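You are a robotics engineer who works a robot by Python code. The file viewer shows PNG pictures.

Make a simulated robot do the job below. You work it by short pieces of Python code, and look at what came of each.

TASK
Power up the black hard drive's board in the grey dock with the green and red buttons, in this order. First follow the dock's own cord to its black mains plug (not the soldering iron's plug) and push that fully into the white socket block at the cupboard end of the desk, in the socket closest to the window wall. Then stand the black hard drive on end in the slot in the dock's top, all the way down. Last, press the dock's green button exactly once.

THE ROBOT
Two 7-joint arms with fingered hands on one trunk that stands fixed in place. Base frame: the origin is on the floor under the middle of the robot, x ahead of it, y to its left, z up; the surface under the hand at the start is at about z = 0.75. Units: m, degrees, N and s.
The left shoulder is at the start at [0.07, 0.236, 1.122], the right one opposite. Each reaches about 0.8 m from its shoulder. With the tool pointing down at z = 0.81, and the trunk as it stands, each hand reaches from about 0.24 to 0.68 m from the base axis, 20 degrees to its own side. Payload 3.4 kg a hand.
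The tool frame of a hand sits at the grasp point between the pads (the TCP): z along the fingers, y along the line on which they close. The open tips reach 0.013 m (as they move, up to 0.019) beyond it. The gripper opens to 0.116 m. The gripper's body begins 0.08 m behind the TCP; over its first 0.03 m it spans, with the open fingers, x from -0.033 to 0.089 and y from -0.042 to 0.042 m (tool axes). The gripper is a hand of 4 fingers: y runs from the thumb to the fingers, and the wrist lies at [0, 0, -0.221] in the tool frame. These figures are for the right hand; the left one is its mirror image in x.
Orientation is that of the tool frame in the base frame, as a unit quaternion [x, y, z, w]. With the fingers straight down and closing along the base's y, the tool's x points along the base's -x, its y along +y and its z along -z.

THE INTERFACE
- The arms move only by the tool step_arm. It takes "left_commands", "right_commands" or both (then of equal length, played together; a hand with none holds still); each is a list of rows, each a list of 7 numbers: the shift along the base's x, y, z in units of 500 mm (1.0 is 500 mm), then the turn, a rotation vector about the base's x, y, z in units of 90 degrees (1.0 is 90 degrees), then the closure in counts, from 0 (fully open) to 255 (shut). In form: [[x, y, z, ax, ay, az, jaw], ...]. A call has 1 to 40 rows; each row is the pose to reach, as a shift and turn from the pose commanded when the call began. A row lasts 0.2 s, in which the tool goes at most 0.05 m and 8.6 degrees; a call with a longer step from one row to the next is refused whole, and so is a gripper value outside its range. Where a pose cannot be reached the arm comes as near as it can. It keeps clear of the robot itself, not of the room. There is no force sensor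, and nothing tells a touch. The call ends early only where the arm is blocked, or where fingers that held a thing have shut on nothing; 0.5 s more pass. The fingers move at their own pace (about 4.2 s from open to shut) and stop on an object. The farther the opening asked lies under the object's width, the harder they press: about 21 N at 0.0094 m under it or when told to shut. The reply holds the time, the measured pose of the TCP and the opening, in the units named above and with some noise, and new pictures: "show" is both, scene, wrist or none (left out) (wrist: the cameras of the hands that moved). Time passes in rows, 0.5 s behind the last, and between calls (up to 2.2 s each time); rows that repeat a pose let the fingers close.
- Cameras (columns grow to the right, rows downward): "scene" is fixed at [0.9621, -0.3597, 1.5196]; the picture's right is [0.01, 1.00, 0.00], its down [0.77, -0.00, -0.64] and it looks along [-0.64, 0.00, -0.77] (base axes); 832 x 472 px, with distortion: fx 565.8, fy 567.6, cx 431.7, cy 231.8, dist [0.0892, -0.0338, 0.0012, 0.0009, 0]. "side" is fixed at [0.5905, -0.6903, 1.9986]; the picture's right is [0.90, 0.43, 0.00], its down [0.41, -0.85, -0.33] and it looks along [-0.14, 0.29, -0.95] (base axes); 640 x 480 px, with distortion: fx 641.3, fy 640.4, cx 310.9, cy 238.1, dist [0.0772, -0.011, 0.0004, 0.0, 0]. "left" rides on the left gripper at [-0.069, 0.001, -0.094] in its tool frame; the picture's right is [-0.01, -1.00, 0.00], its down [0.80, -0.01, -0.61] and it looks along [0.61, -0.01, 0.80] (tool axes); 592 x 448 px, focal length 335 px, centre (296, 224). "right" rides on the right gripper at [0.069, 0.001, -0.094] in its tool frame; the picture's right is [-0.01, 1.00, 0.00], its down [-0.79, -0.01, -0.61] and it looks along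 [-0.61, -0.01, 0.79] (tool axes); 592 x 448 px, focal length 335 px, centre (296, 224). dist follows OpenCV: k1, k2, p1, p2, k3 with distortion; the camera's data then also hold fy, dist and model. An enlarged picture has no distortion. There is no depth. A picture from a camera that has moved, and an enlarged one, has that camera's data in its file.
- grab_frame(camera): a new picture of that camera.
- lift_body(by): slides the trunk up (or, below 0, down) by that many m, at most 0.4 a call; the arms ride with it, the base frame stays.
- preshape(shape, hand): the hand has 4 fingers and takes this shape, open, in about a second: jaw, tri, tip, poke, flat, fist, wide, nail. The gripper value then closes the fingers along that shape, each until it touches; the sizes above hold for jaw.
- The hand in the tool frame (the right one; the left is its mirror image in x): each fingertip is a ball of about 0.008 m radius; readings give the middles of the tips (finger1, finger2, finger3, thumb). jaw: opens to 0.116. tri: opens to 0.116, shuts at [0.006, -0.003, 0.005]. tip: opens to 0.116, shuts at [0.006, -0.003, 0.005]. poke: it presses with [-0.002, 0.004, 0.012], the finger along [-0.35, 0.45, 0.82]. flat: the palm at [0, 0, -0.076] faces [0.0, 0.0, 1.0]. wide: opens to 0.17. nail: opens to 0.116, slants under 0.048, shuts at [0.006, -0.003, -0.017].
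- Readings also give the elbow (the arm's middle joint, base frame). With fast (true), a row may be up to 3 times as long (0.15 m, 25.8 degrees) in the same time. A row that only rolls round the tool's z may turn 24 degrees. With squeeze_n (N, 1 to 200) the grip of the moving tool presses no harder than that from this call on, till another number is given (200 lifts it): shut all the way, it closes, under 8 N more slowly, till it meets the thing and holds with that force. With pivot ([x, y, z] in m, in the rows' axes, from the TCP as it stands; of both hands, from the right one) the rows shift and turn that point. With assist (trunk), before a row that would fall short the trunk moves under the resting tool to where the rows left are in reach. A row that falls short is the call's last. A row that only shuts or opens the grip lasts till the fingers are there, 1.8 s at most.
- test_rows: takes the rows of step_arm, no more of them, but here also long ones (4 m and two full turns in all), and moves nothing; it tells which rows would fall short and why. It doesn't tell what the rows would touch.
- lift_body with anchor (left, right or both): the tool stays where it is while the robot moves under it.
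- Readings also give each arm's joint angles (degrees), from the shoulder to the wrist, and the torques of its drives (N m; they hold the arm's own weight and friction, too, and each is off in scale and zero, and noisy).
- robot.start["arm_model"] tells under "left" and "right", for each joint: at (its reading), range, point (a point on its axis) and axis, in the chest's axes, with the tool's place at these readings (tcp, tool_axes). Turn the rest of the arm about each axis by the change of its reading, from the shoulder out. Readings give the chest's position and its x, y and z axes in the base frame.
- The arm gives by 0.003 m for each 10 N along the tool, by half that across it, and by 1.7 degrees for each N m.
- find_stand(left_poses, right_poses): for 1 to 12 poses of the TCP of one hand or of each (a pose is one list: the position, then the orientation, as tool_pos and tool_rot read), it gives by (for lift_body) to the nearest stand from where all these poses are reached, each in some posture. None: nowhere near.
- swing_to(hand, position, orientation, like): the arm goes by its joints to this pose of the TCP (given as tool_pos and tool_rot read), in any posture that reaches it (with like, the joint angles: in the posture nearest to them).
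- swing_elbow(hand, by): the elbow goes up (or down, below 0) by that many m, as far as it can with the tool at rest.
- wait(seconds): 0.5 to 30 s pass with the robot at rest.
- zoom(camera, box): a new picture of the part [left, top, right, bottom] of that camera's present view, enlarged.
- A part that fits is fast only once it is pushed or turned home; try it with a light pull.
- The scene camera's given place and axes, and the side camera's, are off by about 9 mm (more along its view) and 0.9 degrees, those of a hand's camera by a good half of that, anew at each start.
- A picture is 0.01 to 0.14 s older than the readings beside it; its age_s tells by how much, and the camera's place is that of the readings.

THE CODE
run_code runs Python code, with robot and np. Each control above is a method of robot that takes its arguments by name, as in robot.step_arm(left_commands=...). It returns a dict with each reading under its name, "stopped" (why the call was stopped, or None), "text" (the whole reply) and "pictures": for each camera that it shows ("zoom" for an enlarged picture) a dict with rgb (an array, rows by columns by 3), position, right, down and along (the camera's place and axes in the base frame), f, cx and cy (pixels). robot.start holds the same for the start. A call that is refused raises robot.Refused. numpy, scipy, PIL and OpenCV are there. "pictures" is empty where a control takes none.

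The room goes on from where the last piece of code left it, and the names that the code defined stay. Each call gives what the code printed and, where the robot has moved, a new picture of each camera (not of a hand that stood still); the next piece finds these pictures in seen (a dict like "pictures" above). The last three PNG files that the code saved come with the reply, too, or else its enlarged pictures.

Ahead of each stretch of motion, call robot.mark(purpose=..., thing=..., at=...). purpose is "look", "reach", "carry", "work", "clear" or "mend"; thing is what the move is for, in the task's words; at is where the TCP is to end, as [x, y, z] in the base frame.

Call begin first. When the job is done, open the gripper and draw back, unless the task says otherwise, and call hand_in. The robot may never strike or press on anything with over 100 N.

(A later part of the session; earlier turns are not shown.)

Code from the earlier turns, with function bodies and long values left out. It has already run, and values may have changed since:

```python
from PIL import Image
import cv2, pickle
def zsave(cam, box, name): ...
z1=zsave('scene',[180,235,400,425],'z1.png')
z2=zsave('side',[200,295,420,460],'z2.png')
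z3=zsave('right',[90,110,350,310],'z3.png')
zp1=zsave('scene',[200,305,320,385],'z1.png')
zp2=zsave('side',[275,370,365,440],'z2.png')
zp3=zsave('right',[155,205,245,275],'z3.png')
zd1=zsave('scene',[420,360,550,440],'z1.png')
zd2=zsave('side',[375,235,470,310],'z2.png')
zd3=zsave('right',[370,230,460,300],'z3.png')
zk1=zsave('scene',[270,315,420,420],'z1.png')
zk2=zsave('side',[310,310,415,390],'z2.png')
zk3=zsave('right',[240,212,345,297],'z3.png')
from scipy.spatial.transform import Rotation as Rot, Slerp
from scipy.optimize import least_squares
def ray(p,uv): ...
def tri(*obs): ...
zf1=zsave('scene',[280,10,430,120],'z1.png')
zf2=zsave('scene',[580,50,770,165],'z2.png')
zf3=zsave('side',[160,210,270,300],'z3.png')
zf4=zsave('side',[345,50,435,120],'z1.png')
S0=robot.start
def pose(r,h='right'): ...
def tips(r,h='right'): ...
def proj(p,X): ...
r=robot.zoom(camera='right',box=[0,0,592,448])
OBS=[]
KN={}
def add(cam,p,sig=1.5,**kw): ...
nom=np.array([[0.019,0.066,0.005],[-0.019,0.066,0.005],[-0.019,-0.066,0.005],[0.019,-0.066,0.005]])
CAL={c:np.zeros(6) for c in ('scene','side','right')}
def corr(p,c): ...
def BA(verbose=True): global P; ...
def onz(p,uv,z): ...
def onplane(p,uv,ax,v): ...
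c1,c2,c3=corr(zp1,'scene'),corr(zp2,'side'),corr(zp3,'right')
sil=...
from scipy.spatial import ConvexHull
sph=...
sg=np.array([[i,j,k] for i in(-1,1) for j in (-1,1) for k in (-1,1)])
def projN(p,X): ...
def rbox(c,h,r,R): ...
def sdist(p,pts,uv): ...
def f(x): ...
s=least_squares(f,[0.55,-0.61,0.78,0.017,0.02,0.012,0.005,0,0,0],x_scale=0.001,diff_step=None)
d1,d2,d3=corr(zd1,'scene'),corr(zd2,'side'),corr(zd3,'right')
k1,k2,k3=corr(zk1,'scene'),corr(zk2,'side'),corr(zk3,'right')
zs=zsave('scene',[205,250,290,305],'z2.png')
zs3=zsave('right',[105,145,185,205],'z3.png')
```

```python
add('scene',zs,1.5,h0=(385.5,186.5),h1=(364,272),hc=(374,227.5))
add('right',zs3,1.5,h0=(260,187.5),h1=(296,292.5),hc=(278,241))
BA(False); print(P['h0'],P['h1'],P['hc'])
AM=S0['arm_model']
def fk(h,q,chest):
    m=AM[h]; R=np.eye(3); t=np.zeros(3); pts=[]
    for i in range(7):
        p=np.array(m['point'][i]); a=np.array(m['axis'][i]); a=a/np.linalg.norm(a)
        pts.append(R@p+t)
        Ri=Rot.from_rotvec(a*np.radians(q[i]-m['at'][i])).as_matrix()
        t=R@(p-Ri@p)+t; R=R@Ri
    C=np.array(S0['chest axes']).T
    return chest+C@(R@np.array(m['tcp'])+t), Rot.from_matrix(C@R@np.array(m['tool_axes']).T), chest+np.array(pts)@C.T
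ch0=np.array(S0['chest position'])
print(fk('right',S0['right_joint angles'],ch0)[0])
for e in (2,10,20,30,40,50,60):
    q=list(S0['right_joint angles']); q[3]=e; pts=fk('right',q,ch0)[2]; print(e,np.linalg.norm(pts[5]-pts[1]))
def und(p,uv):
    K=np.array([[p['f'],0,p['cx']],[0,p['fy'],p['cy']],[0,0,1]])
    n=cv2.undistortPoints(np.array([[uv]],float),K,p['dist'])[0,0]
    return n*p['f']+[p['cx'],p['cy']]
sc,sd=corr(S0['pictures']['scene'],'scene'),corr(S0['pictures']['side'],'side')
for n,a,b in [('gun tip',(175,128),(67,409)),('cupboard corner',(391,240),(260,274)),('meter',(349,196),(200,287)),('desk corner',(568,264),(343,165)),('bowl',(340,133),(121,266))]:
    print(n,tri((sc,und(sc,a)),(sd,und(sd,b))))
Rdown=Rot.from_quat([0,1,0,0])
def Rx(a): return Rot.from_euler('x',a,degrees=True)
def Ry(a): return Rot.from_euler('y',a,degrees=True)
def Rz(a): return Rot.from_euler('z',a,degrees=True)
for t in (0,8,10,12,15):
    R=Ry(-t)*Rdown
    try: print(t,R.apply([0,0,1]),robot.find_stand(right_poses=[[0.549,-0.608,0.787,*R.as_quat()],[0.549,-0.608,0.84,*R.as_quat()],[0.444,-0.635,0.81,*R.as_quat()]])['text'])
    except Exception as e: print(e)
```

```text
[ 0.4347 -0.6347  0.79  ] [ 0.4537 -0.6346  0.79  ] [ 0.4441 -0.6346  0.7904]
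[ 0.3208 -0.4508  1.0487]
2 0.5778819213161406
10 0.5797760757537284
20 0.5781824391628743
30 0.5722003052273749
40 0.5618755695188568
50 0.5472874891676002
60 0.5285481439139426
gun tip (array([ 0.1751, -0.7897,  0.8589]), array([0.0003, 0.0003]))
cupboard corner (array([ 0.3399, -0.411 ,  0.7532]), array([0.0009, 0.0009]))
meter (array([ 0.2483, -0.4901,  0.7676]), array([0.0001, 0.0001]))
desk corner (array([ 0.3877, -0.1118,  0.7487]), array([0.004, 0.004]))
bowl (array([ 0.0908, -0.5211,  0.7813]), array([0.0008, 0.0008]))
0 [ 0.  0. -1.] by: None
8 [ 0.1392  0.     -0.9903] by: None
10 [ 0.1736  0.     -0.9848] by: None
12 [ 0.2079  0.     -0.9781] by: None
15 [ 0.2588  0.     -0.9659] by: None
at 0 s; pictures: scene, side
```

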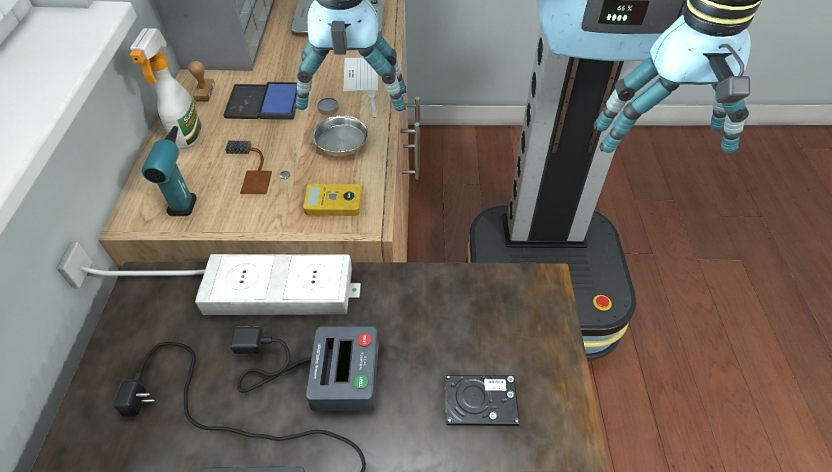

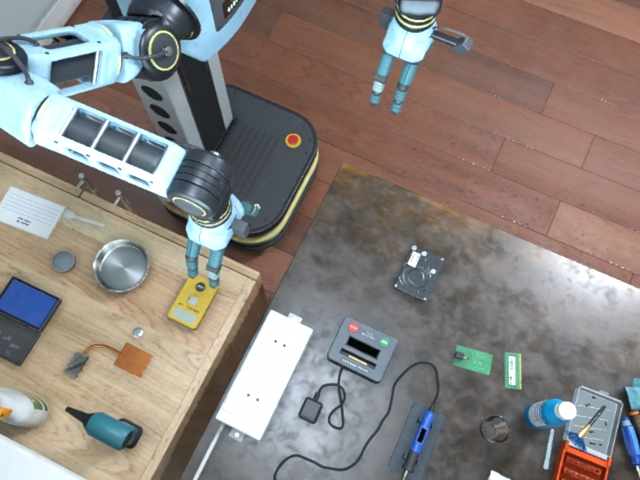

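```python
for t in (15,18,20,25,30):
    R=Ry(-t)*Rdown
    print(t,[robot.find_stand(right_poses=[[*p,*R.as_quat()]])['text'] for p in ([0.549,-0.608,0.787],[0.444,-0.635,0.81])])
def row(p0,R0,p,R,j):
    return [*((np.array(p)-p0)/0.5), *((R*R0.inv()).as_rotvec(degrees=True)/90), float(j)]
p0,R0=pose(S0)
for t in (0,10,15,20):
    print(t,robot.test_rows(right_commands=[row(p0,R0,[0.549,-0.608,0.787],Ry(-t)*Rdown,0)])['text'])
    print(t,robot.test_rows(right_commands=[row(p0,R0,[0.549,-0.608,0.90],Ry(-t)*Rdown,0)])['text'])
for yaw in (90,-90):
  for t in (0,3,6):
    R=Ry(-t)*Rz(yaw)*Rdown
    print('drive',yaw,t,robot.find_stand(right_poses=[[0.629,-0.25,0.763,*R.as_quat()]])['text'])
```

```text
15 ['by: None', 'by: -0.1']
18 ['by: None', 'by: -0.1']
20 ['by: -0.1', 'by: -0.1']
25 ['by: -0.1', 'by: -0.1']
30 ['by: -0.1', 'by: -0.1']
0 right hand would fall short: row 1 (row 1: the arm is stretched; short by 0.042 m and 0.0 degrees; no clear posture reaches the last pose from here; it does with the tool turned by [-21.0, -21.0, 0.0] degrees about the base axes; with assist the robot looks for a place from which the rows are in reach)
right fingertips at the last pose, as now bent (base frame): [[0.529, -0.541, 0.783], [0.567, -0.541, 0.783], [0.568, -0.673, 0.783], [0.53, -0.673, 0.783]]
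0 right hand would fall short: row 1 (row 1: joint 1 at its end (1 is at the shoulder); short by 0.04 m and 0.0 degrees; no clear posture reaches the last pose from here; it does with the tool turned by [0.0, -30.0, 0.0] degrees about the base axes; with assist the robot looks for a place from which the rows are in reach)
right fingertips at the last pose, as now bent (base frame): [[0.529, -0.541, 0.896], [0.567, -0.541, 0.896], [0.568, -0.673, 0.896], [0.53, -0.673, 0.896]]
10 right hand would fall short: row 1 (row 1: the arm is stretched; short by 0.007 m and 0.0 degrees; the last pose is in reach with the trunk moved by -0.05 m; with assist the robot looks for a place from which the rows are in reach)
right fingertips at the last pose, as now bent (base frame): [[0.53, -0.541, 0.78], [0.568, -0.541, 0.786], [0.568, -0.673, 0.787], [0.531, -0.673, 0.78]]
10 every row is in reach
right fingertips at the last pose, as now bent (base frame): [[0.53, -0.541, 0.893], [0.568, -0.541, 0.899], [0.568, -0.673, 0.9], [0.531, -0.673, 0.893]]
15 every row is in reach
right fingertips at the last pose, as now bent (base frame): [[0.531, -0.541, 0.778], [0.568, -0.541, 0.788], [0.568, -0.673, 0.788], [0.531, -0.673, 0.779]]
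15 every row is in reach
right fingertips at the last pose, as now bent (base frame): [[0.531, -0.541, 0.891], [0.568, -0.541, 0.901], [0.568, -0.673, 0.901], [0.531, -0.673, 0.892]]
20 every row is in reach
right fingertips at the last pose, as now bent (base frame): [[0.532, -0.541, 0.777], [0.568, -0.541, 0.79], [0.568, -0.673, 0.79], [0.532, -0.673, 0.777]]
20 every row is in reach
right fingertips at the last pose, as now bent (base frame): [[0.532, -0.541, 0.89], [0.568, -0.541, 0.903], [0.568, -0.673, 0.903], [0.532, -0.673, 0.89]]
drive 90 0 by: None
drive 90 3 by: -0.1
drive 90 6 by: -0.1
drive -90 0 by: None
drive -90 3 by: -0.1
drive -90 6 by: -0.1
at 0 s; pictures: scene, side
```

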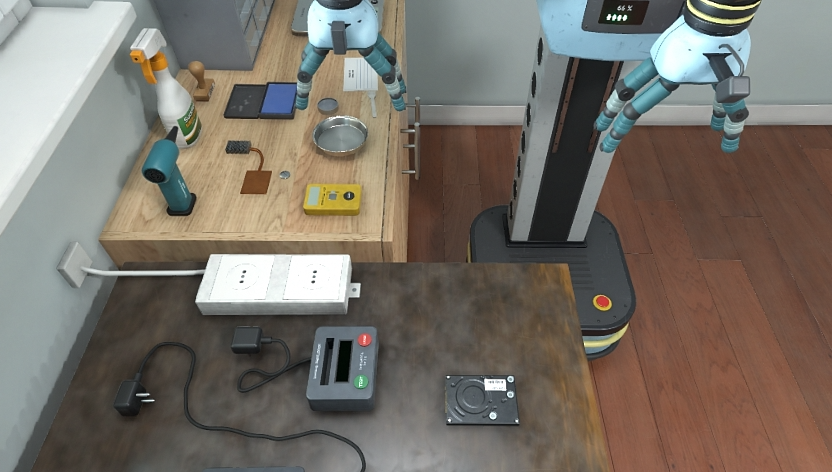

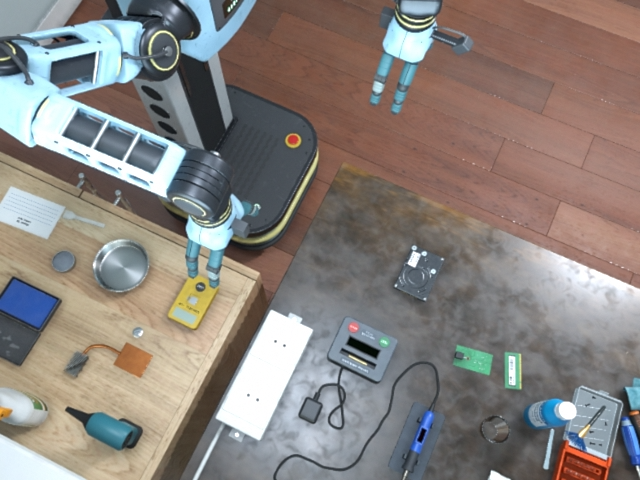

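```python
PLUG=np.array([0.549,-0.6083,0.7793])
Rg=Rx(-2.5)*Rz(0.7)*Ry(-10)*Rdown
pg=PLUG+[0,0,0.002]-Rg.apply([0,0,0.005])
robot.mark(purpose='reach',thing="the dock's black mains plug",at=pg.tolist())
last=robot.lift_body(by=-0.10)
print(last['text'])
CMD={h:list(pose(last,h))+[0.0] for h in ('left','right')}
for h in CMD: CMD[h][1]=Rdown
def jaw(w): return float(np.clip(255*(1-w/0.116),0,255))
from scipy.interpolate import CubicSpline, PchipInterpolator
def plan(h,wps,dp=0.04,da=7.5,n=None,start=None):
    """smooth path through waypoints (p,R,jaw) -> list of poses"""
    W=[start or CMD[h]]+[list(w) for w in wps]
    L=[max(np.linalg.norm(np.array(b[0])-a[0])/dp,np.degrees((b[1]*a[1].inv()).magnitude())/da,1e-3) for a,b in zip(W,W[1:])]
    s=np.concatenate([[0],np.cumsum(L)])
    fp=PchipInterpolator(s,np.array([w[0] for w in W],float)); fr=Slerp(s,Rot.concatenate([w[1] for w in W]))
    N=n or max(2,int(np.ceil(s[-1]))+2)
    while True:
        v=np.minimum(1,np.minimum(np.arange(N)+0.75,N-np.arange(N)-0.25)/2.5); u=np.clip(np.cumsum(v)/v.sum(),0,1)*s[-1]
        ps=fp(u); Rs=fr(u); js=np.interp(u,s,[w[2] for w in W])
        st=np.linalg.norm(np.diff(np.vstack([W[0][0],ps]),axis=0),axis=1).max()
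        RR=Rot.concatenate([W[0][1],Rs]); sa=np.degrees((RR[1:]*RR[:-1].inv()).magnitude()).max()
        if st<0.049 and sa<8.5: break
        N+=1
    return [[ps[i],Rs[i],js[i]] for i in range(N)]
def rows(h,path): return [[float(x) for x in row(CMD[h][0],CMD[h][1],*w)] for w in path]
def test(**paths):
    print(robot.test_rows(**{h+'_commands':rows(h,p) for h,p in paths.items()})['text'])
def rep(h):
    p,R=pose(last,h)
    print(h,'pos',p,'err mm',((p-CMD[h][0])*1000).round(1),'rot err',(R*CMD[h][1].inv()).as_rotvec(degrees=True).round(2),'w',last[h+'_gripper_width'])
    print('  tips',last[h+'_fingertips']); print('  q',last[h+'_joint angles'],'tau',last[h+'_joint torques'],'elbow',last[h+'_elbow'],'chest',last['chest position'])
def go(kw={},**paths):
    global last
    last=robot.step_arm(**{h+'_commands':rows(h,p) for h,p in paths.items()},**kw)
    for h,p in paths.items(): CMD[h]=list(p[-1])
    print('t',last['time_s'],'rows',[len(p) for p in paths.values()],'stopped',last['stopped'])
    if last['stopped'] or 'short' in last['text']: print(last['text'])
    for h in paths: rep(h)
path=plan('right',[(pg+[-0.02,0.012,0.085],Rg,jaw(0.056)),(pg+[0,0,0.04],Rg,jaw(0.056))],dp=0.035)
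test(right=path); print(len(path))
```

```text
time_s: 1.8
left_tool_pos: [0.4612, -0.0784, 0.9994]
left_tool_rot: [0.001, 1.0, 0.001, -0.001]
left_gripper_width: 0.1156
left_shape: jaw
left_fingertips: [[-0.0187, 0.0664, 0.0046], [0.0187, 0.0667, 0.0052], [0.0195, -0.0659, 0.0044], [-0.0193, -0.0658, 0.0048]]
left_joint angles: [110.6, -6.9, -78.8, 55.6, -77.3, 108.2, -23.4]
left_joint torques: [12.73, 0.92, 4.33, -0.36, -0.1, -0.21, -0.01]
left_elbow: [0.3224, 0.1747, 1.1238]
right_tool_pos: [0.3223, -0.4525, 0.9479]
right_tool_rot: [0.001, 1.0, 0.001, -0.001]
right_gripper_width: 0.1158
right_shape: jaw
right_fingertips: [[0.0195, 0.0653, 0.005], [-0.0191, 0.0665, 0.0049], [-0.0185, -0.0667, 0.0046], [0.0193, -0.0658, 0.0044]]
right_joint angles: [26.6, 131.8, -23.6, 114.5, -52.7, 83.3, 93.8]
right_joint torques: [1.84, 7.42, 3.51, -1.57, 0.01, -0.02, 0.03]
right_elbow: [0.015, -0.4464, 1.1876]
trunk travel left (down, up): [-0.528, 0.412]
chest position: [0.0023, -0.0022, 1.0224]
chest axes: [[1.0, 0.0, -0.0021], [0.0, 1.0, 0.0019], [0.0021, -0.0019, 1.0]]
every row is in reach
right fingertips at the last pose, as now bent (base frame): [[0.528, -0.541, 0.815], [0.566, -0.541, 0.822], [0.567, -0.672, 0.828], [0.53, -0.673, 0.821]]
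11
at 2 s; pictures: scene, right, left, side
```

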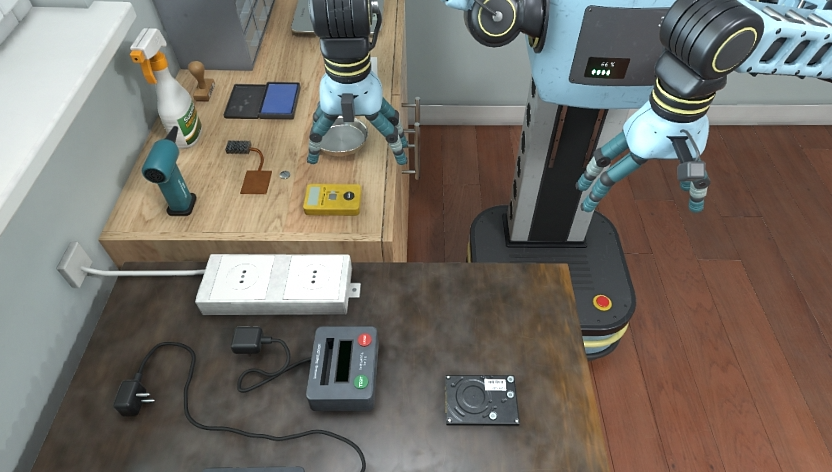

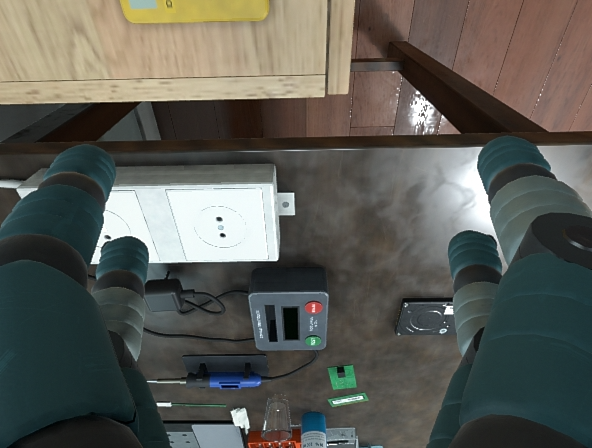

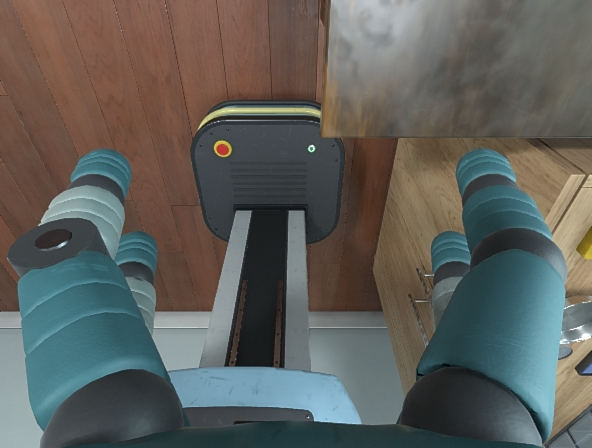

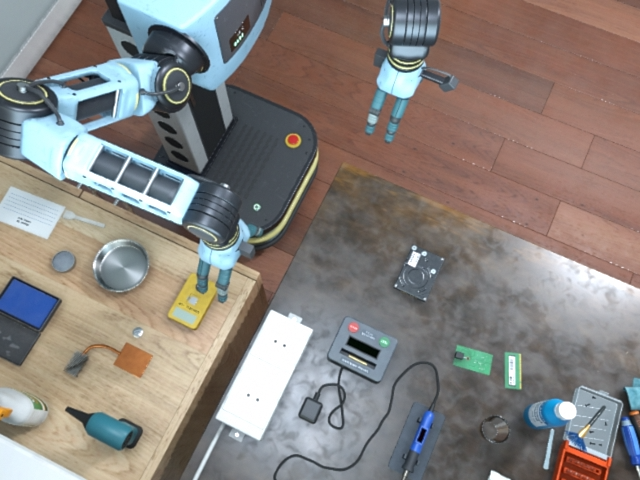

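```python
def Z(cam,box,name=None):
    p=robot.zoom(camera=cam,box=[int(round(b)) for b in box])['pictures']['zoom']
    if name: Image.fromarray(p['rgb']).save(name)
    return p
za=Z('right',[225,262,350,356],'z1.png')
zb=Z('right',[185,175,305,265],'z2.png')
g=robot.grab_frame(camera='right'); print(g.keys(), g['pictures']['right']['position'], za['position'])
CMD['right'][0]=np.array([0.3221,-0.4523,0.9475]); CMD['left'][0]=np.array([0.4607,-0.0791,0.9992])
path=plan('right',[(pg+[-0.02,0.012,0.085],Rg,jaw(0.056)),(pg+[0,0,0.04],Rg,jaw(0.056))],dp=0.035)
go(right=path)
```

```text
dict_keys(['stopped', 'text', 'taken', 'pictures']) [ 0.2545 -0.4514  1.0411] [ 0.2545 -0.4514  1.0411]
t 5.3 rows [11] stopped None
right pos [ 0.5463 -0.6073  0.8251] err mm [-1.8  0.8 -1.1] rot err [0.25 0.23 0.02] w 0.0557
  tips [[0.0191, 0.0345, 0.0043], [-0.0186, 0.0351, 0.0042], [-0.019, -0.0344, 0.0042], [0.0188, -0.0362, 0.0043]]
  q [-63.6, 130.5, 22.3, 36.6, -38.8, 69.4, 60.2] tau [8.56, 4.29, 1.91, -2.23, 0.03, -0.1, 0.08] elbow [0.2458, -0.4372, 1.0837] chest [0.0034, -0.0012, 1.0231]
at 5 s; pictures: scene, right, side, z1.png, z2.png
```

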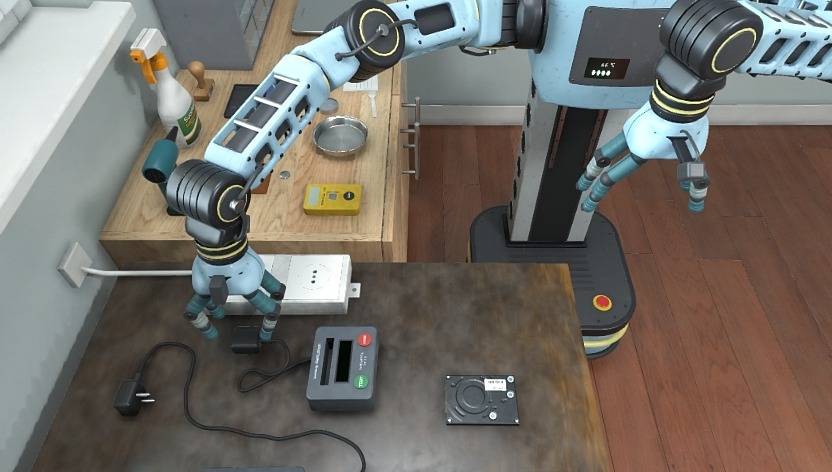

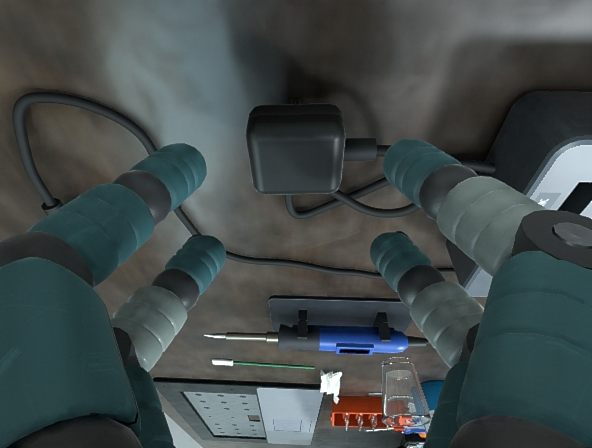

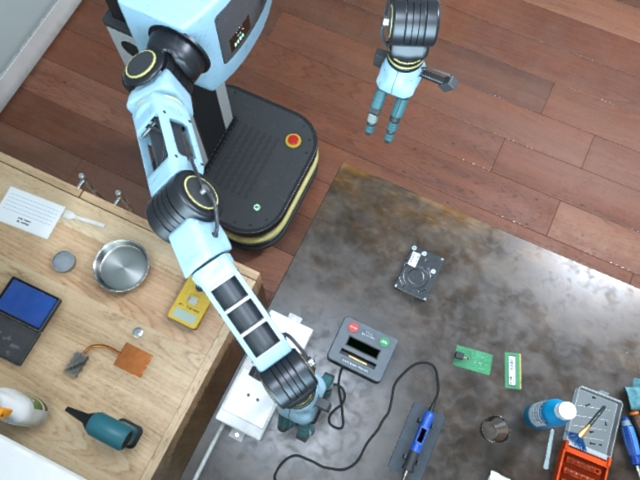

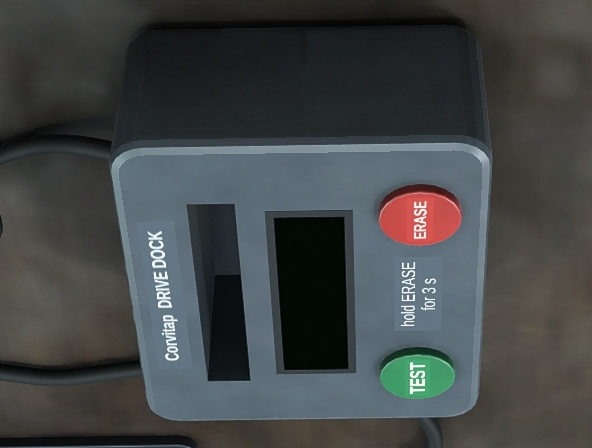

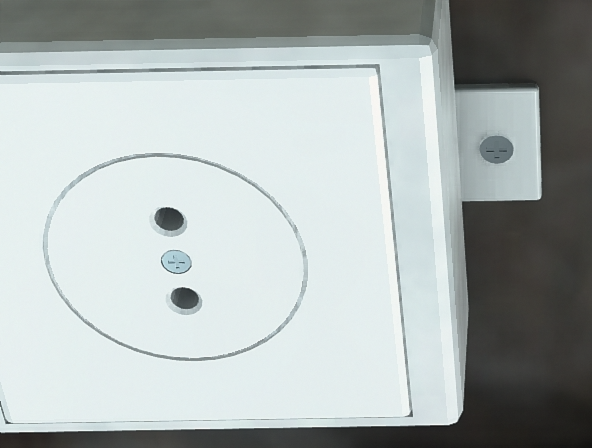

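```python
add('right',za,s00=(187,205),s01=(234,204),s10=(208,381),s11=(250,380),d00=(274,217),d01=(345,216),d10=(284,369),d11=(349,369),red=(420,218),green=(418,375))
add('right',zb,g0=(168,220.5),g1=(184,300),tab=(496.5,149.5))
BA(False); print(CAL,P['hc'],P['s00'],P['s11'])
zc=Z('right',[160,70,440,280]); zd=Z('scene',[170,285,310,365],'z2.png'); ze=Z('side',[260,360,370,450],'z3.png')
def gam(p,g=0.6): return (255*(p['rgb']/255.)**g).astype(np.uint8)
def overlay(p,cam,name,hulls=(),pts=(),balls=(),g=0.7):
    im=np.ascontiguousarray(gam(p,g)); c=corr(p,cam)
    for H in hulls:
        uv=projN(c,H); hv=uv[ConvexHull(uv).vertices]
        cv2.polylines(im,[(hv*16).astype(np.int32)],True,(255,0,0),1,cv2.LINE_AA,4)
    for X in pts:
        u=proj(c,X); cv2.circle(im,tuple(int(a) for a in u*16),32,(255,255,0),-1,cv2.LINE_AA,4)
    for X in balls:
        uv=projN(c,X+0.008*sph); hv=uv[ConvexHull(uv).vertices]
        cv2.polylines(im,[(hv*16).astype(np.int32)],True,(0,255,0),1,cv2.LINE_AA,4)
    Image.fromarray(im).save(name)
plugfit=s.x.copy()
pb=rbox(plugfit[:3],plugfit[3:6],plugfit[6],Rot.from_rotvec(plugfit[7:]))
for p,c,n in ((zc,'right','z1.png'),(zd,'scene','z2.png'),(ze,'side','z3.png')): overlay(p,c,n,[pb],balls=tips(last))
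print(fk('right',last['right_joint angles'],np.array([0.003,-0.002,1.022]))[0])
```

```text
{'scene': array([ 0.0081,  0.0004, -0.0026,  0.0075,  0.0088, -0.0097]), 'side': array([-0.0009, -0.0068, -0.0037, -0.0008,  0.0004,  0.0003]), 'right': array([ 0.0004, -0.0022,  0.0034, -0.0016, -0.0068,  0.0077])} [ 0.4449 -0.6345  0.7917] [ 0.5536 -0.4925  0.7936] [ 0.6253 -0.4812  0.7935]
[ 0.5447 -0.6054  0.8279]
at 5 s; pictures: z1.png, z2.png, z3.png
```

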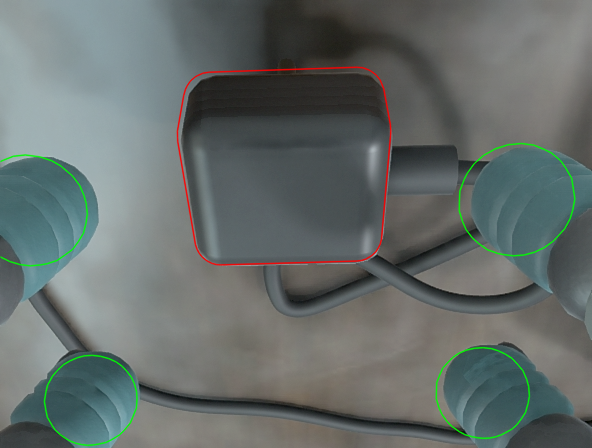

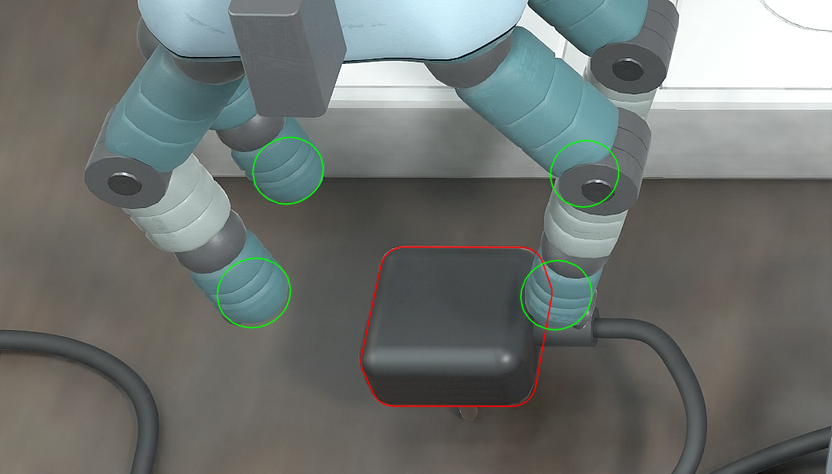

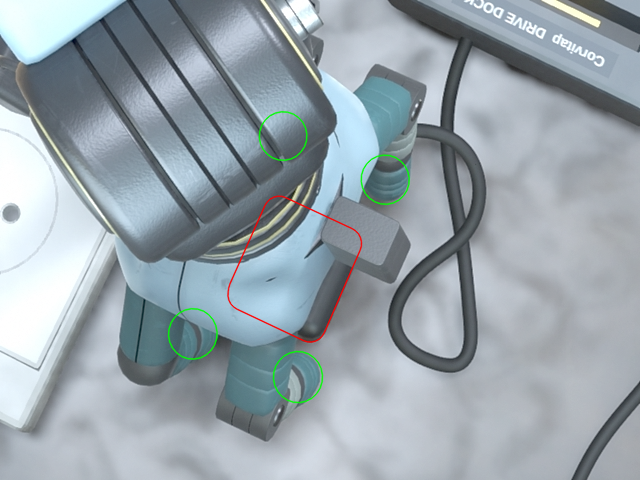

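```python
import inspect
def BA(verbose=True):
    global P
    names=sorted({o[2] for o in OBS}-set(KN))
    names=[n for n in names if sum(o[2]==n for o in OBS)>1]
    X0=[tri(*[(corr(o[1],o[0]),o[3]) for o in OBS if o[2]==n])[0] for n in names]
    cams=['scene','side','right']
    keyf=lambda o: tuple(np.round(o[1]['position'],4))
    frames=sorted({keyf(o) for o in OBS if o[0]=='right'}); nf=len(frames)
    def res(x,full=False):
        C={c:x[6*i:6*i+6] for i,c in enumerate(cams)}
        F={f:x[18+6*i:24+6*i] for i,f in enumerate(frames)}
        PP=dict(zip(names,x[18+6*nf:].reshape(-1,3))); PP.update(KN)
        out=[];lab=[]
        for o in OBS:
            c,p,n,uv,s=o
            if n not in PP: continue
            cc=C[c]+(F[keyf(o)] if (c=='right' and n not in KN) else 0)
            out.append((proj(corr(p,cc),PP[n])-uv)/s); lab.append((c,n))
        if full: return C,PP,out,lab,F
        for c in cams:
            k=0.55 if c=='right' else 1
            out.append(C[c]/(k*np.array([.006,.006,.009,.01,.01,.01])))
        for f in frames: out.append(F[f]/np.array([.0007,.0007,.0007,.0015,.0015,.0015]))
        return np.concatenate(out)
    x0=np.concatenate([np.concatenate([CAL[c] for c in cams]),np.zeros(6*nf),np.ravel(X0)])
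    s=least_squares(res,x0,x_scale=0.001)
    C,P,out,lab,F=res(s.x,True); CAL.update(C)
    print('cost',round(s.cost,1),len(out),CAL); print([(l,o.round(1)) for l,o in zip(lab,out) if np.abs(o).max()>2])
    if verbose:
        for n in names: print(n,P[n])
T=tips(last)
for i in range(4): KN['a%d'%i]=T[i]
add('scene',zd,4,a1=(560,291),a2=(254,290),a3=(290,169))
add('right',zc,8,a0=(529,199),a1=(490,390),a2=(93,396),a3=(42,211))
BA(False); print(P['hc'],P['s00'],P['s11'],P['G'])
silc=[(205,75),(250,73),(330,70),(368,70),(381,80),(386,105),(390,135),(386,200),(381,247),(370,259),(300,262),(225,264),(203,252),(193,200),(183,138),(188,100),(194,82)]
views=[(corr(zp1,'scene'),sil[0]),(corr(zp2,'side'),sil[1]),(corr(zp3,'right'),sil[2]),(corr(zc,'right'),silc)]
def f(x):
    pts=rbox(x[:3],x[3:6],x[6],Rot.from_rotvec(x[7:10])); o=x[10:].reshape(4,3)
    return np.concatenate([sdist(c,pts+o[i],u) for i,(c,u) in enumerate(views)]+[x[7:10]/0.05,x[10:]/0.0007])
s=least_squares(f,np.r_[plugfit,np.zeros(12)],x_scale=0.001); print(s.x,np.degrees(s.x[7:10]),np.abs(s.fun).max())
plugfit=s.x[:10].copy()
```

```text
cost 17.8 105 {'scene': array([ 0.0082,  0.    , -0.0032,  0.0066,  0.0085, -0.0099]), 'side': array([-0.0008, -0.0072, -0.0046, -0.0014,  0.0002, -0.0001]), 'right': array([-0.0006, -0.0018,  0.0032, -0.0001, -0.0053,  0.0078])}
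[]
[ 0.4452 -0.635   0.7912] [ 0.5538 -0.4929  0.793 ] [ 0.6256 -0.4815  0.7929] [ 0.6264 -0.2819  0.7603]
[ 0.5499 -0.6087  0.7788  0.0178  0.0195  0.0114  0.0048 -0.0402  0.0174  0.0269 -0.0004 -0.0003  0.0005 -0.0001  0.0002  0.      0.0003 -0.0001  0.0002
  0.0003  0.0003 -0.0007] [-2.3041  0.9994  1.5424] 2.263054732778709
at 5 s; pictures: none, as the robot has not moved
```

```python
PLUG=np.array([0.5499,-0.6087,0.7792])
CMD['right'][0]=CMD['right'][0]+np.array([-0.0009,0.0004,-0.0005])  # re-base on the readings
Rg=Rx(-2.4)*Rz(1.0)*Ry(-10)*Rdown
pg=PLUG+[0,0,0.0018]-Rg.apply([0,0,0.0043])
robot.mark(purpose='reach',thing="the dock's black mains plug",at=pg.tolist())
path=plan('right',[(pg,Rg,jaw(0.050))],n=5)
test(right=path); go(right=path)
zc=Z('right',[160,90,440,300]); zd=Z('scene',[180,300,310,375])
pb=rbox(plugfit[:3],plugfit[3:6],plugfit[6],Rot.from_rotvec(plugfit[7:]))
for p,c,n in ((zc,'right','z1.png'),(zd,'scene','z2.png')): overlay(p,c,n,[pb],balls=tips(last))
```

```text
right hand would fall short: row 5 (row 5: joint 1 at its end (1 is at the shoulder); short by 0.006 m and 0.0 degrees; another posture of the arm reaches the last pose; with assist the robot looks for a place from which the rows are in reach)
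right fingertips at the last pose, as now bent (base frame): [[0.531, -0.573, 0.778], [0.568, -0.572, 0.784], [0.569, -0.642, 0.787], [0.532, -0.644, 0.781]]
t 6.7 rows [5] stopped None
time_s: 6.7
left_tool_pos: [0.4599, -0.0794, 0.9985]
left_tool_rot: [0.0, 1.0, 0.002, -0.001]
left_gripper_width: 0.1156
left_shape: jaw
left_fingertips: [[-0.0187, 0.0664, 0.0046], [0.0187, 0.0667, 0.0052], [0.0195, -0.0659, 0.0044], [-0.0193, -0.0658, 0.0048]]
left_joint angles: [110.5, -6.6, -78.8, 56.3, -77.3, 108.2, -23.0]
left_joint torques: [13.11, 0.86, 4.34, -0.65, -0.09, -0.22, -0.05]
left_elbow: [0.3197, 0.172, 1.1224]
right_tool_pos: [0.5472, -0.6075, 0.7913]
right_tool_rot: [-0.009, 0.996, -0.02, 0.087]
right_gripper_width: 0.0497
right_shape: jaw
right_fingertips: [[0.0197, 0.0324, 0.0044], [-0.0195, 0.0332, 0.0045], [-0.0193, -0.0329, 0.0051], [0.0192, -0.0329, 0.0048]]
right_joint angles: [-65.3, 137.5, -0.1, 37.7, -13.0, 62.0, 53.0]
right_joint torques: [8.69, 4.43, 0.84, -2.87, 0.08, -0.14, 0.0]
right_elbow: [0.2643, -0.4206, 1.0816]
right hand out of reach, approached as far as the arm can: row 5 (row 5: joint 1 at its end (1 is at the shoulder); short by 0.005 m and 0.0 degrees)
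right joints allow a turn about the tool's z of: [120.0, -230.0]
trunk travel left (down, up): [-0.528, 0.412]
chest position: [0.0035, -0.0012, 1.0227]
chest axes: [[1.0, 0.0, -0.003], [0.0, 1.0, 0.0021], [0.003, -0.0021, 1.0]]
right pos [ 0.5472 -0.6075  0.7913] err mm [-2.   1.   6.1] rot err [ 0.03 -0.01 -0.17] w 0.0497
  tips [[0.0197, 0.0324, 0.0044], [-0.0195, 0.0332, 0.0045], [-0.0193, -0.0329, 0.0051], [0.0192, -0.0329, 0.0048]]
  q [-65.3, 137.5, -0.1, 37.7, -13.0, 62.0, 53.0] tau [8.69, 4.43, 0.84, -2.87, 0.08, -0.14, 0.0] elbow [0.2643, -0.4206, 1.0816] chest [0.0035, -0.0012, 1.0227]
at 7 s; pictures: scene, right, side, z1.png, z2.png
```

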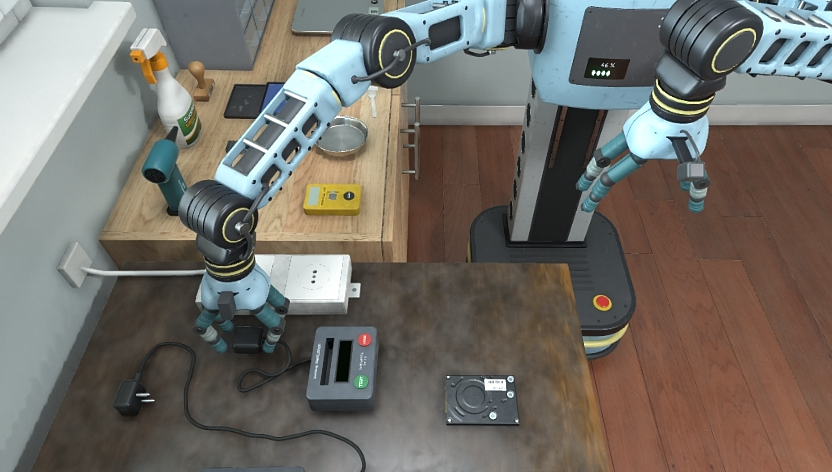

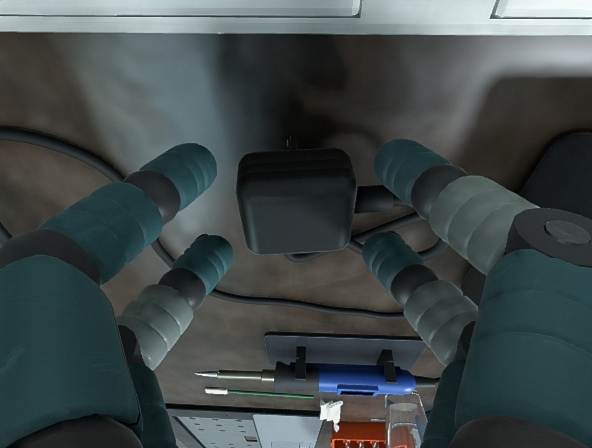

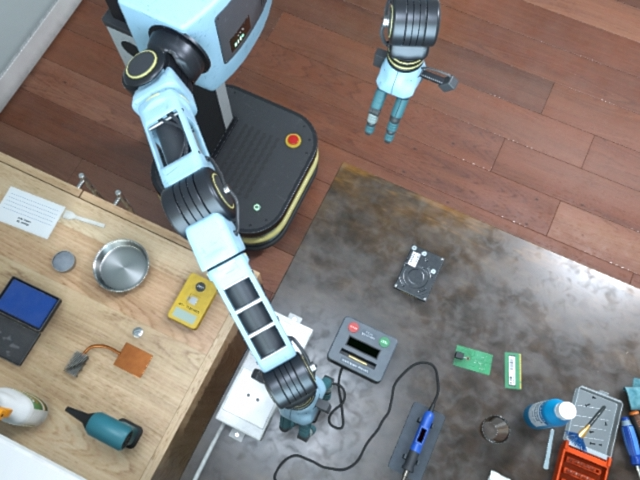

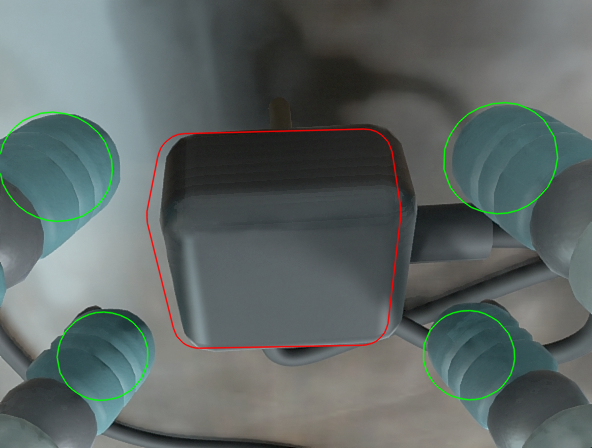

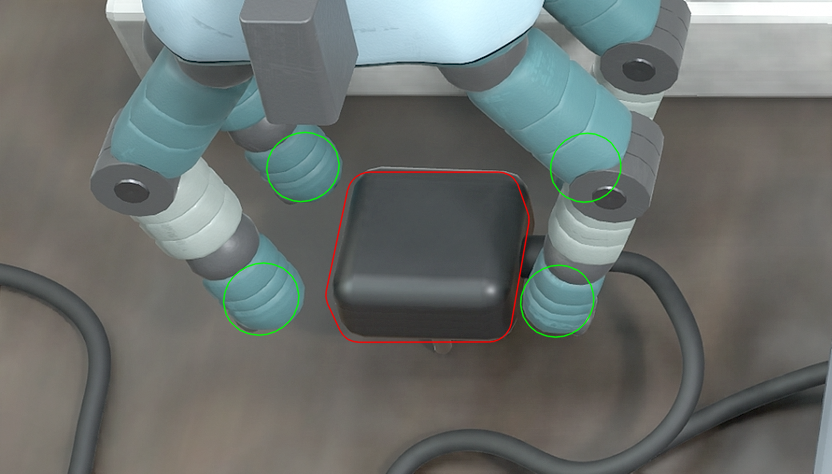

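```python
import re, ast
def cmd_pos(h):
    """commanded TCP position, from the fingertip forecast of test_rows"""
    est=[]; tl=np.array(last[h+'_fingertips'])
    for d in (np.array([0,0,0.]),np.array([-.0003,.0003,.0003]),np.array([-.0007,.0007,.0007])):
        t=robot.test_rows(**{h+'_commands':[[*(d/0.5),0,0,0,CMD[h][2]]]})['text']
        F=np.array(ast.literal_eval(re.search(h+r' fingertips at the last pose.*?: (\[\[.*?\]\])',t).group(1)))
        est.append((F-CMD[h][1].apply(tl)).mean(0)-d)
    return np.mean(est,0)
print(cmd_pos('right'),pg)
r=robot.test_rows(right_commands=[[0,0,0,0,0,0,CMD['right'][2]]]); print(r)
silc=[(195,134),(250,130),(310,126),(365,124),(388,133),(403,150),(414,195),(411,260),(401,325),(380,344),(330,347),(250,350),(205,349),(186,338),(172,280),(160,210),(166,160),(178,141)]
sild=[(385,167),(440,168),(500,170),(520,177),(532,205),(524,270),(516,320),(495,339),(420,338),(360,336),(341,318),(334,290),(343,230),(353,186),(366,172)]
views=[(corr(zc,'right'),silc),(corr(zd,'scene'),sild)]
def fitplug(views,x0):
    def f(x):
        pts=rbox(x[:3],plugfit[3:6],plugfit[6],Rot.from_rotvec(x[3:6])); o=x[6:].reshape(-1,3)
        return np.concatenate([sdist(c,pts+o[i],u)/1.5 for i,(c,u) in enumerate(views)]+[x[3:6]/0.1,x[6:]/0.0007])
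    s=least_squares(f,np.r_[x0,np.zeros(3*len(views))],x_scale=0.001); print(s.x,np.degrees(s.x[3:6]),np.abs(s.fun).max()); return s.x
xx=fitplug(views,np.r_[plugfit[:3],plugfit[7:]])
```

```text
[ 0.5477 -0.606   0.7901] [ 0.5492 -0.6085  0.7852]
{'stopped': None, 'text': 'every row is in reach\nright fingertips at the last pose, as now bent (base frame): [[0.529, -0.574, 0.781], [0.567, -0.573, 0.787], [0.568, -0.639, 0.79], [0.53, -0.64, 0.784]]', 'every row is in reach': '', 'right fingertips at the last pose, as now bent (base frame)': [[0.529, -0.574, 0.781], [0.567, -0.573, 0.787], [0.568, -0.639, 0.79], [0.53, -0.64, 0.784]], 'pictures': {}}
[ 0.5492 -0.607   0.7794 -0.0738 -0.018   0.0298 -0.0001  0.0003  0.      0.0001 -0.0003 -0.    ] [-4.2299 -1.0291  1.7057] 2.43657288683166
at 7 s; pictures: scene, side
```

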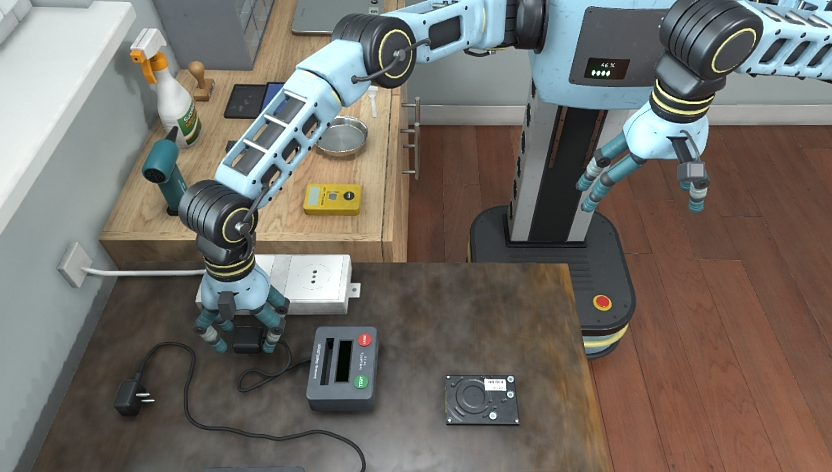

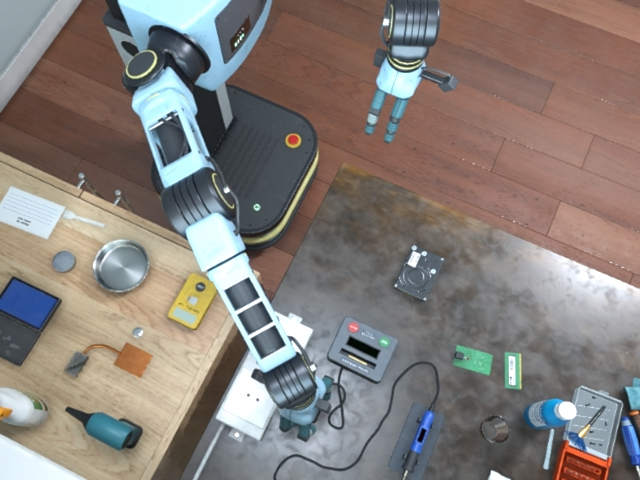

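```python
PLUG=xx[:3].copy()
Rg=Rx(-3.6)*Rz(1.2)*Ry(-10)*Rdown
pg=PLUG+[0,0,0.0018]-Rg.apply([0,0,0.0045])
robot.mark(purpose='reach',thing="the dock's black mains plug",at=pg.tolist())
last=robot.lift_body(by=-0.005)
CMD['right'][0]=cmd_pos('right'); CMD['left'][0]=CMD['left'][0]+[0,0,-0.005]
print(CMD['right'][0],pg); rep('right')
path=[[pg,Rg,jaw(0.044)],[pg,Rg,255]]
t=robot.test_rows(right_commands=rows('right',path))['text']; print(t)
if 'every row' in t and np.linalg.norm(CMD['right'][0]-pg)<0.003:
    go(right=path)
zc=Z('right',[160,90,440,300]); zd=Z('scene',[180,300,310,375])
pb=rbox(xx[:3],plugfit[3:6],plugfit[6],Rot.from_rotvec(xx[3:6]))
for p,c,n in ((zc,'right','z1.png'),(zd,'scene','z2.png')): overlay(p,c,n,[pb],balls=tips(last))
```

```text
[ 0.5476 -0.6065  0.785 ] [ 0.5485 -0.6068  0.7856]
right pos [ 0.546  -0.6075  0.7849] err mm [-1.6 -1.  -0.1] rot err [ 0.03 -0.01 -0.17] w 0.0498
  tips [[0.0197, 0.0324, 0.0044], [-0.0195, 0.0332, 0.0045], [-0.0193, -0.0329, 0.0051], [0.0192, -0.0329, 0.0048]]
  q [-65.1, 137.4, -0.1, 37.9, -13.3, 61.9, 53.1] tau [8.54, 4.35, 0.9, -2.85, -0.01, -0.15, 0.09] elbow [0.265, -0.4231, 1.0769] chest [0.0035, -0.0027, 1.0164]
every row is in reach
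right fingertips at the last pose, as now bent (base frame): [[0.53, -0.575, 0.776], [0.567, -0.574, 0.782], [0.569, -0.639, 0.787], [0.531, -0.641, 0.78]]
t 9.0 rows [2] stopped None
right pos [ 0.5481 -0.6071  0.7861] err mm [-0.4 -0.3  0.5] rot err [ 0.16 -0.02 -0.  ] w 0.037
  tips [[0.019, 0.0237, 0.0046], [-0.0193, 0.0253, 0.0047], [-0.0187, -0.0248, 0.0045], [0.0185, -0.0251, 0.0026]]
  q [-64.5, 137.8, -0.6, 38.9, -13.9, 61.0, 53.2] tau [8.52, 4.04, 0.9, -3.32, 0.04, -0.11, 0.03] elbow [0.2663, -0.42, 1.0769] chest [0.0036, -0.0027, 1.0164]
at 9 s; pictures: scene, right, left, side, z1.png, z2.png
```

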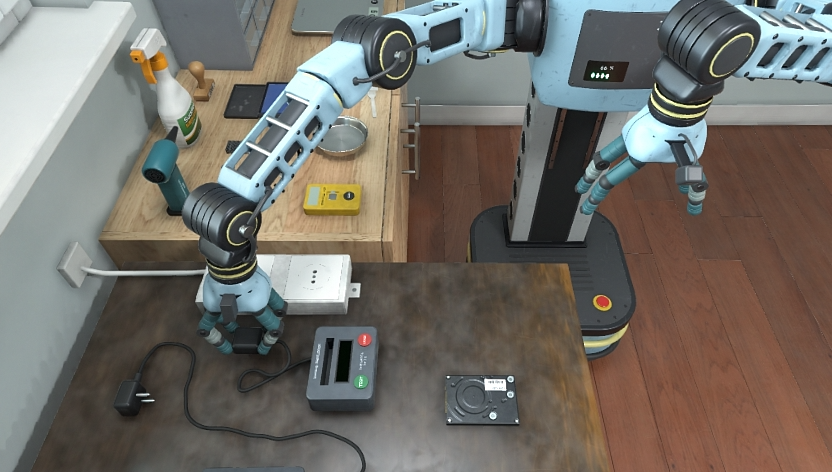

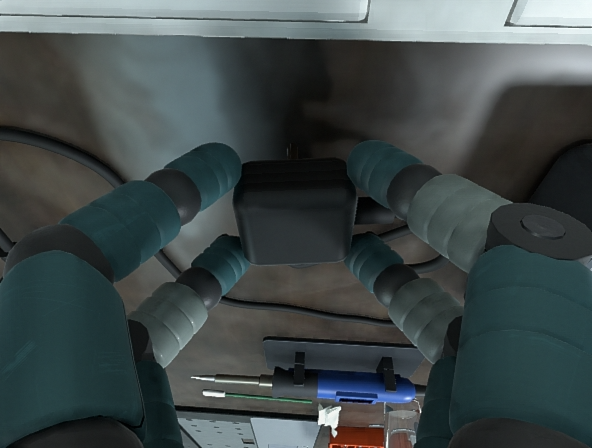

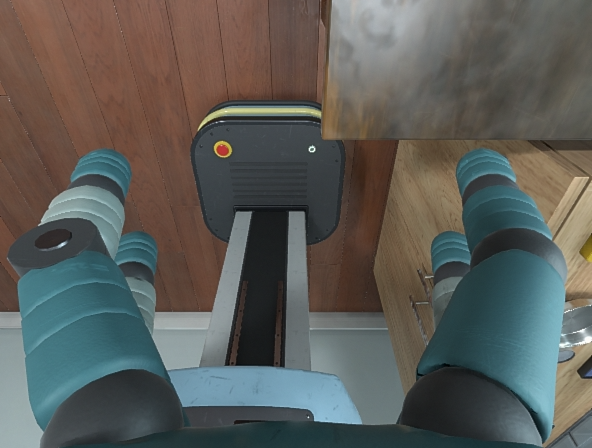

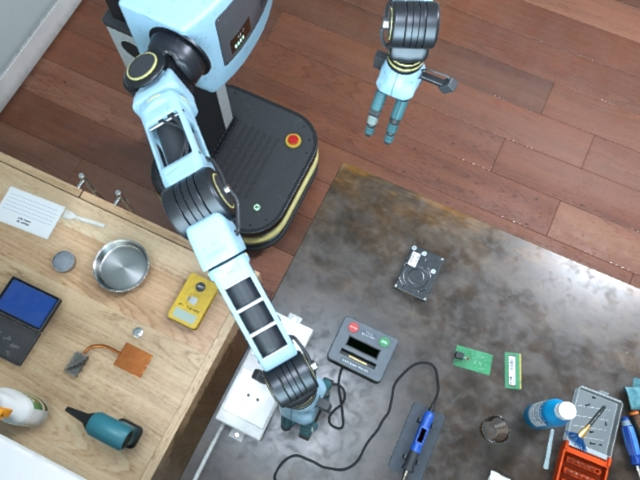

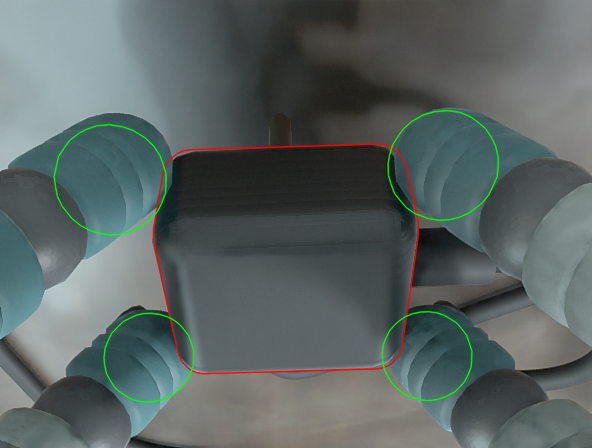

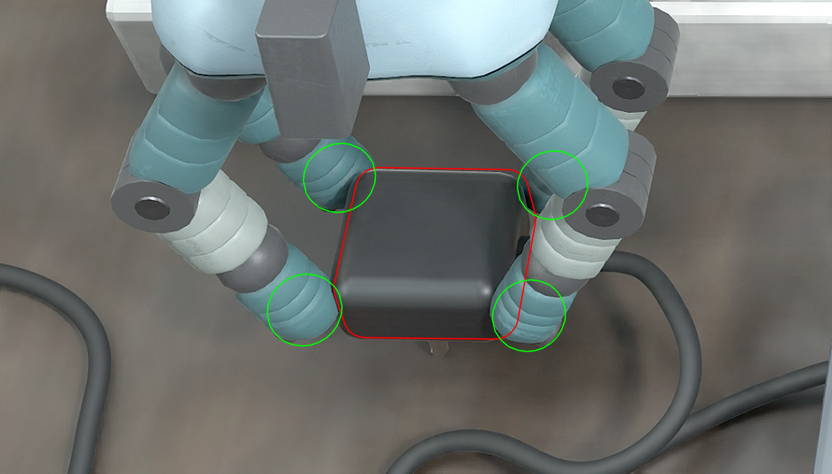

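```python
Rpl=Rot.from_rotvec(np.radians([-4.0,-0.5,1.6]))
plug_t=Rg.inv().apply(PLUG-pg); plug_R=Rg.inv()*Rpl
SOCK=np.array([0.445,-0.635,0.7908])
Ri=plug_R.inv()
def tcp_for(c): return np.array(c)-Ri.apply(plug_t)
ph=tcp_for(SOCK+[0,0,0.030+0.007])
robot.mark(purpose='carry',thing="the dock's black mains plug",at=ph.tolist())
path=plan('right',[(pg+[-0.004,0,0.035],Rg,255),(pg+[-0.04,-0.01,0.064],Ri,255),(ph+[0.008,0.002,0.012],Ri,255),(ph,Ri,255)],dp=0.02)
t=robot.test_rows(right_commands=rows('right',path))['text']; print(t)
if 'every row' in t: go(right=path)
zc=Z('right',[180,100,410,280],'z1.png'); zd=Z('scene',[190,235,300,305],'z2.png'); ze=Z('side',[205,355,305,435],'z3.png')
```

```text
every row is in reach
right fingertips at the last pose, as now bent (base frame): [[0.426, -0.611, 0.827], [0.464, -0.61, 0.834], [0.463, -0.66, 0.833], [0.426, -0.66, 0.828]]
t 11.5 rows [10] stopped None
right pos [ 0.4446 -0.6341  0.834 ] err mm [ 0.3  1.1 -0. ] rot err [-0.15  0.05  0.06] w 0.0367
  tips [[0.019, 0.0237, 0.0046], [-0.0193, 0.0253, 0.0047], [-0.0187, -0.0248, 0.0045], [0.0188, -0.0233, 0.003]]
  q [-29.9, 129.5, -19.7, 63.7, -23.4, 60.1, 52.2] tau [5.36, 9.14, 1.95, -2.76, 0.01, 0.0, 0.0] elbow [0.1785, -0.4543, 1.148] chest [0.0034, -0.003, 1.0164]
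at 12 s; pictures: scene, right, side, z1.png, z2.png, z3.png
```

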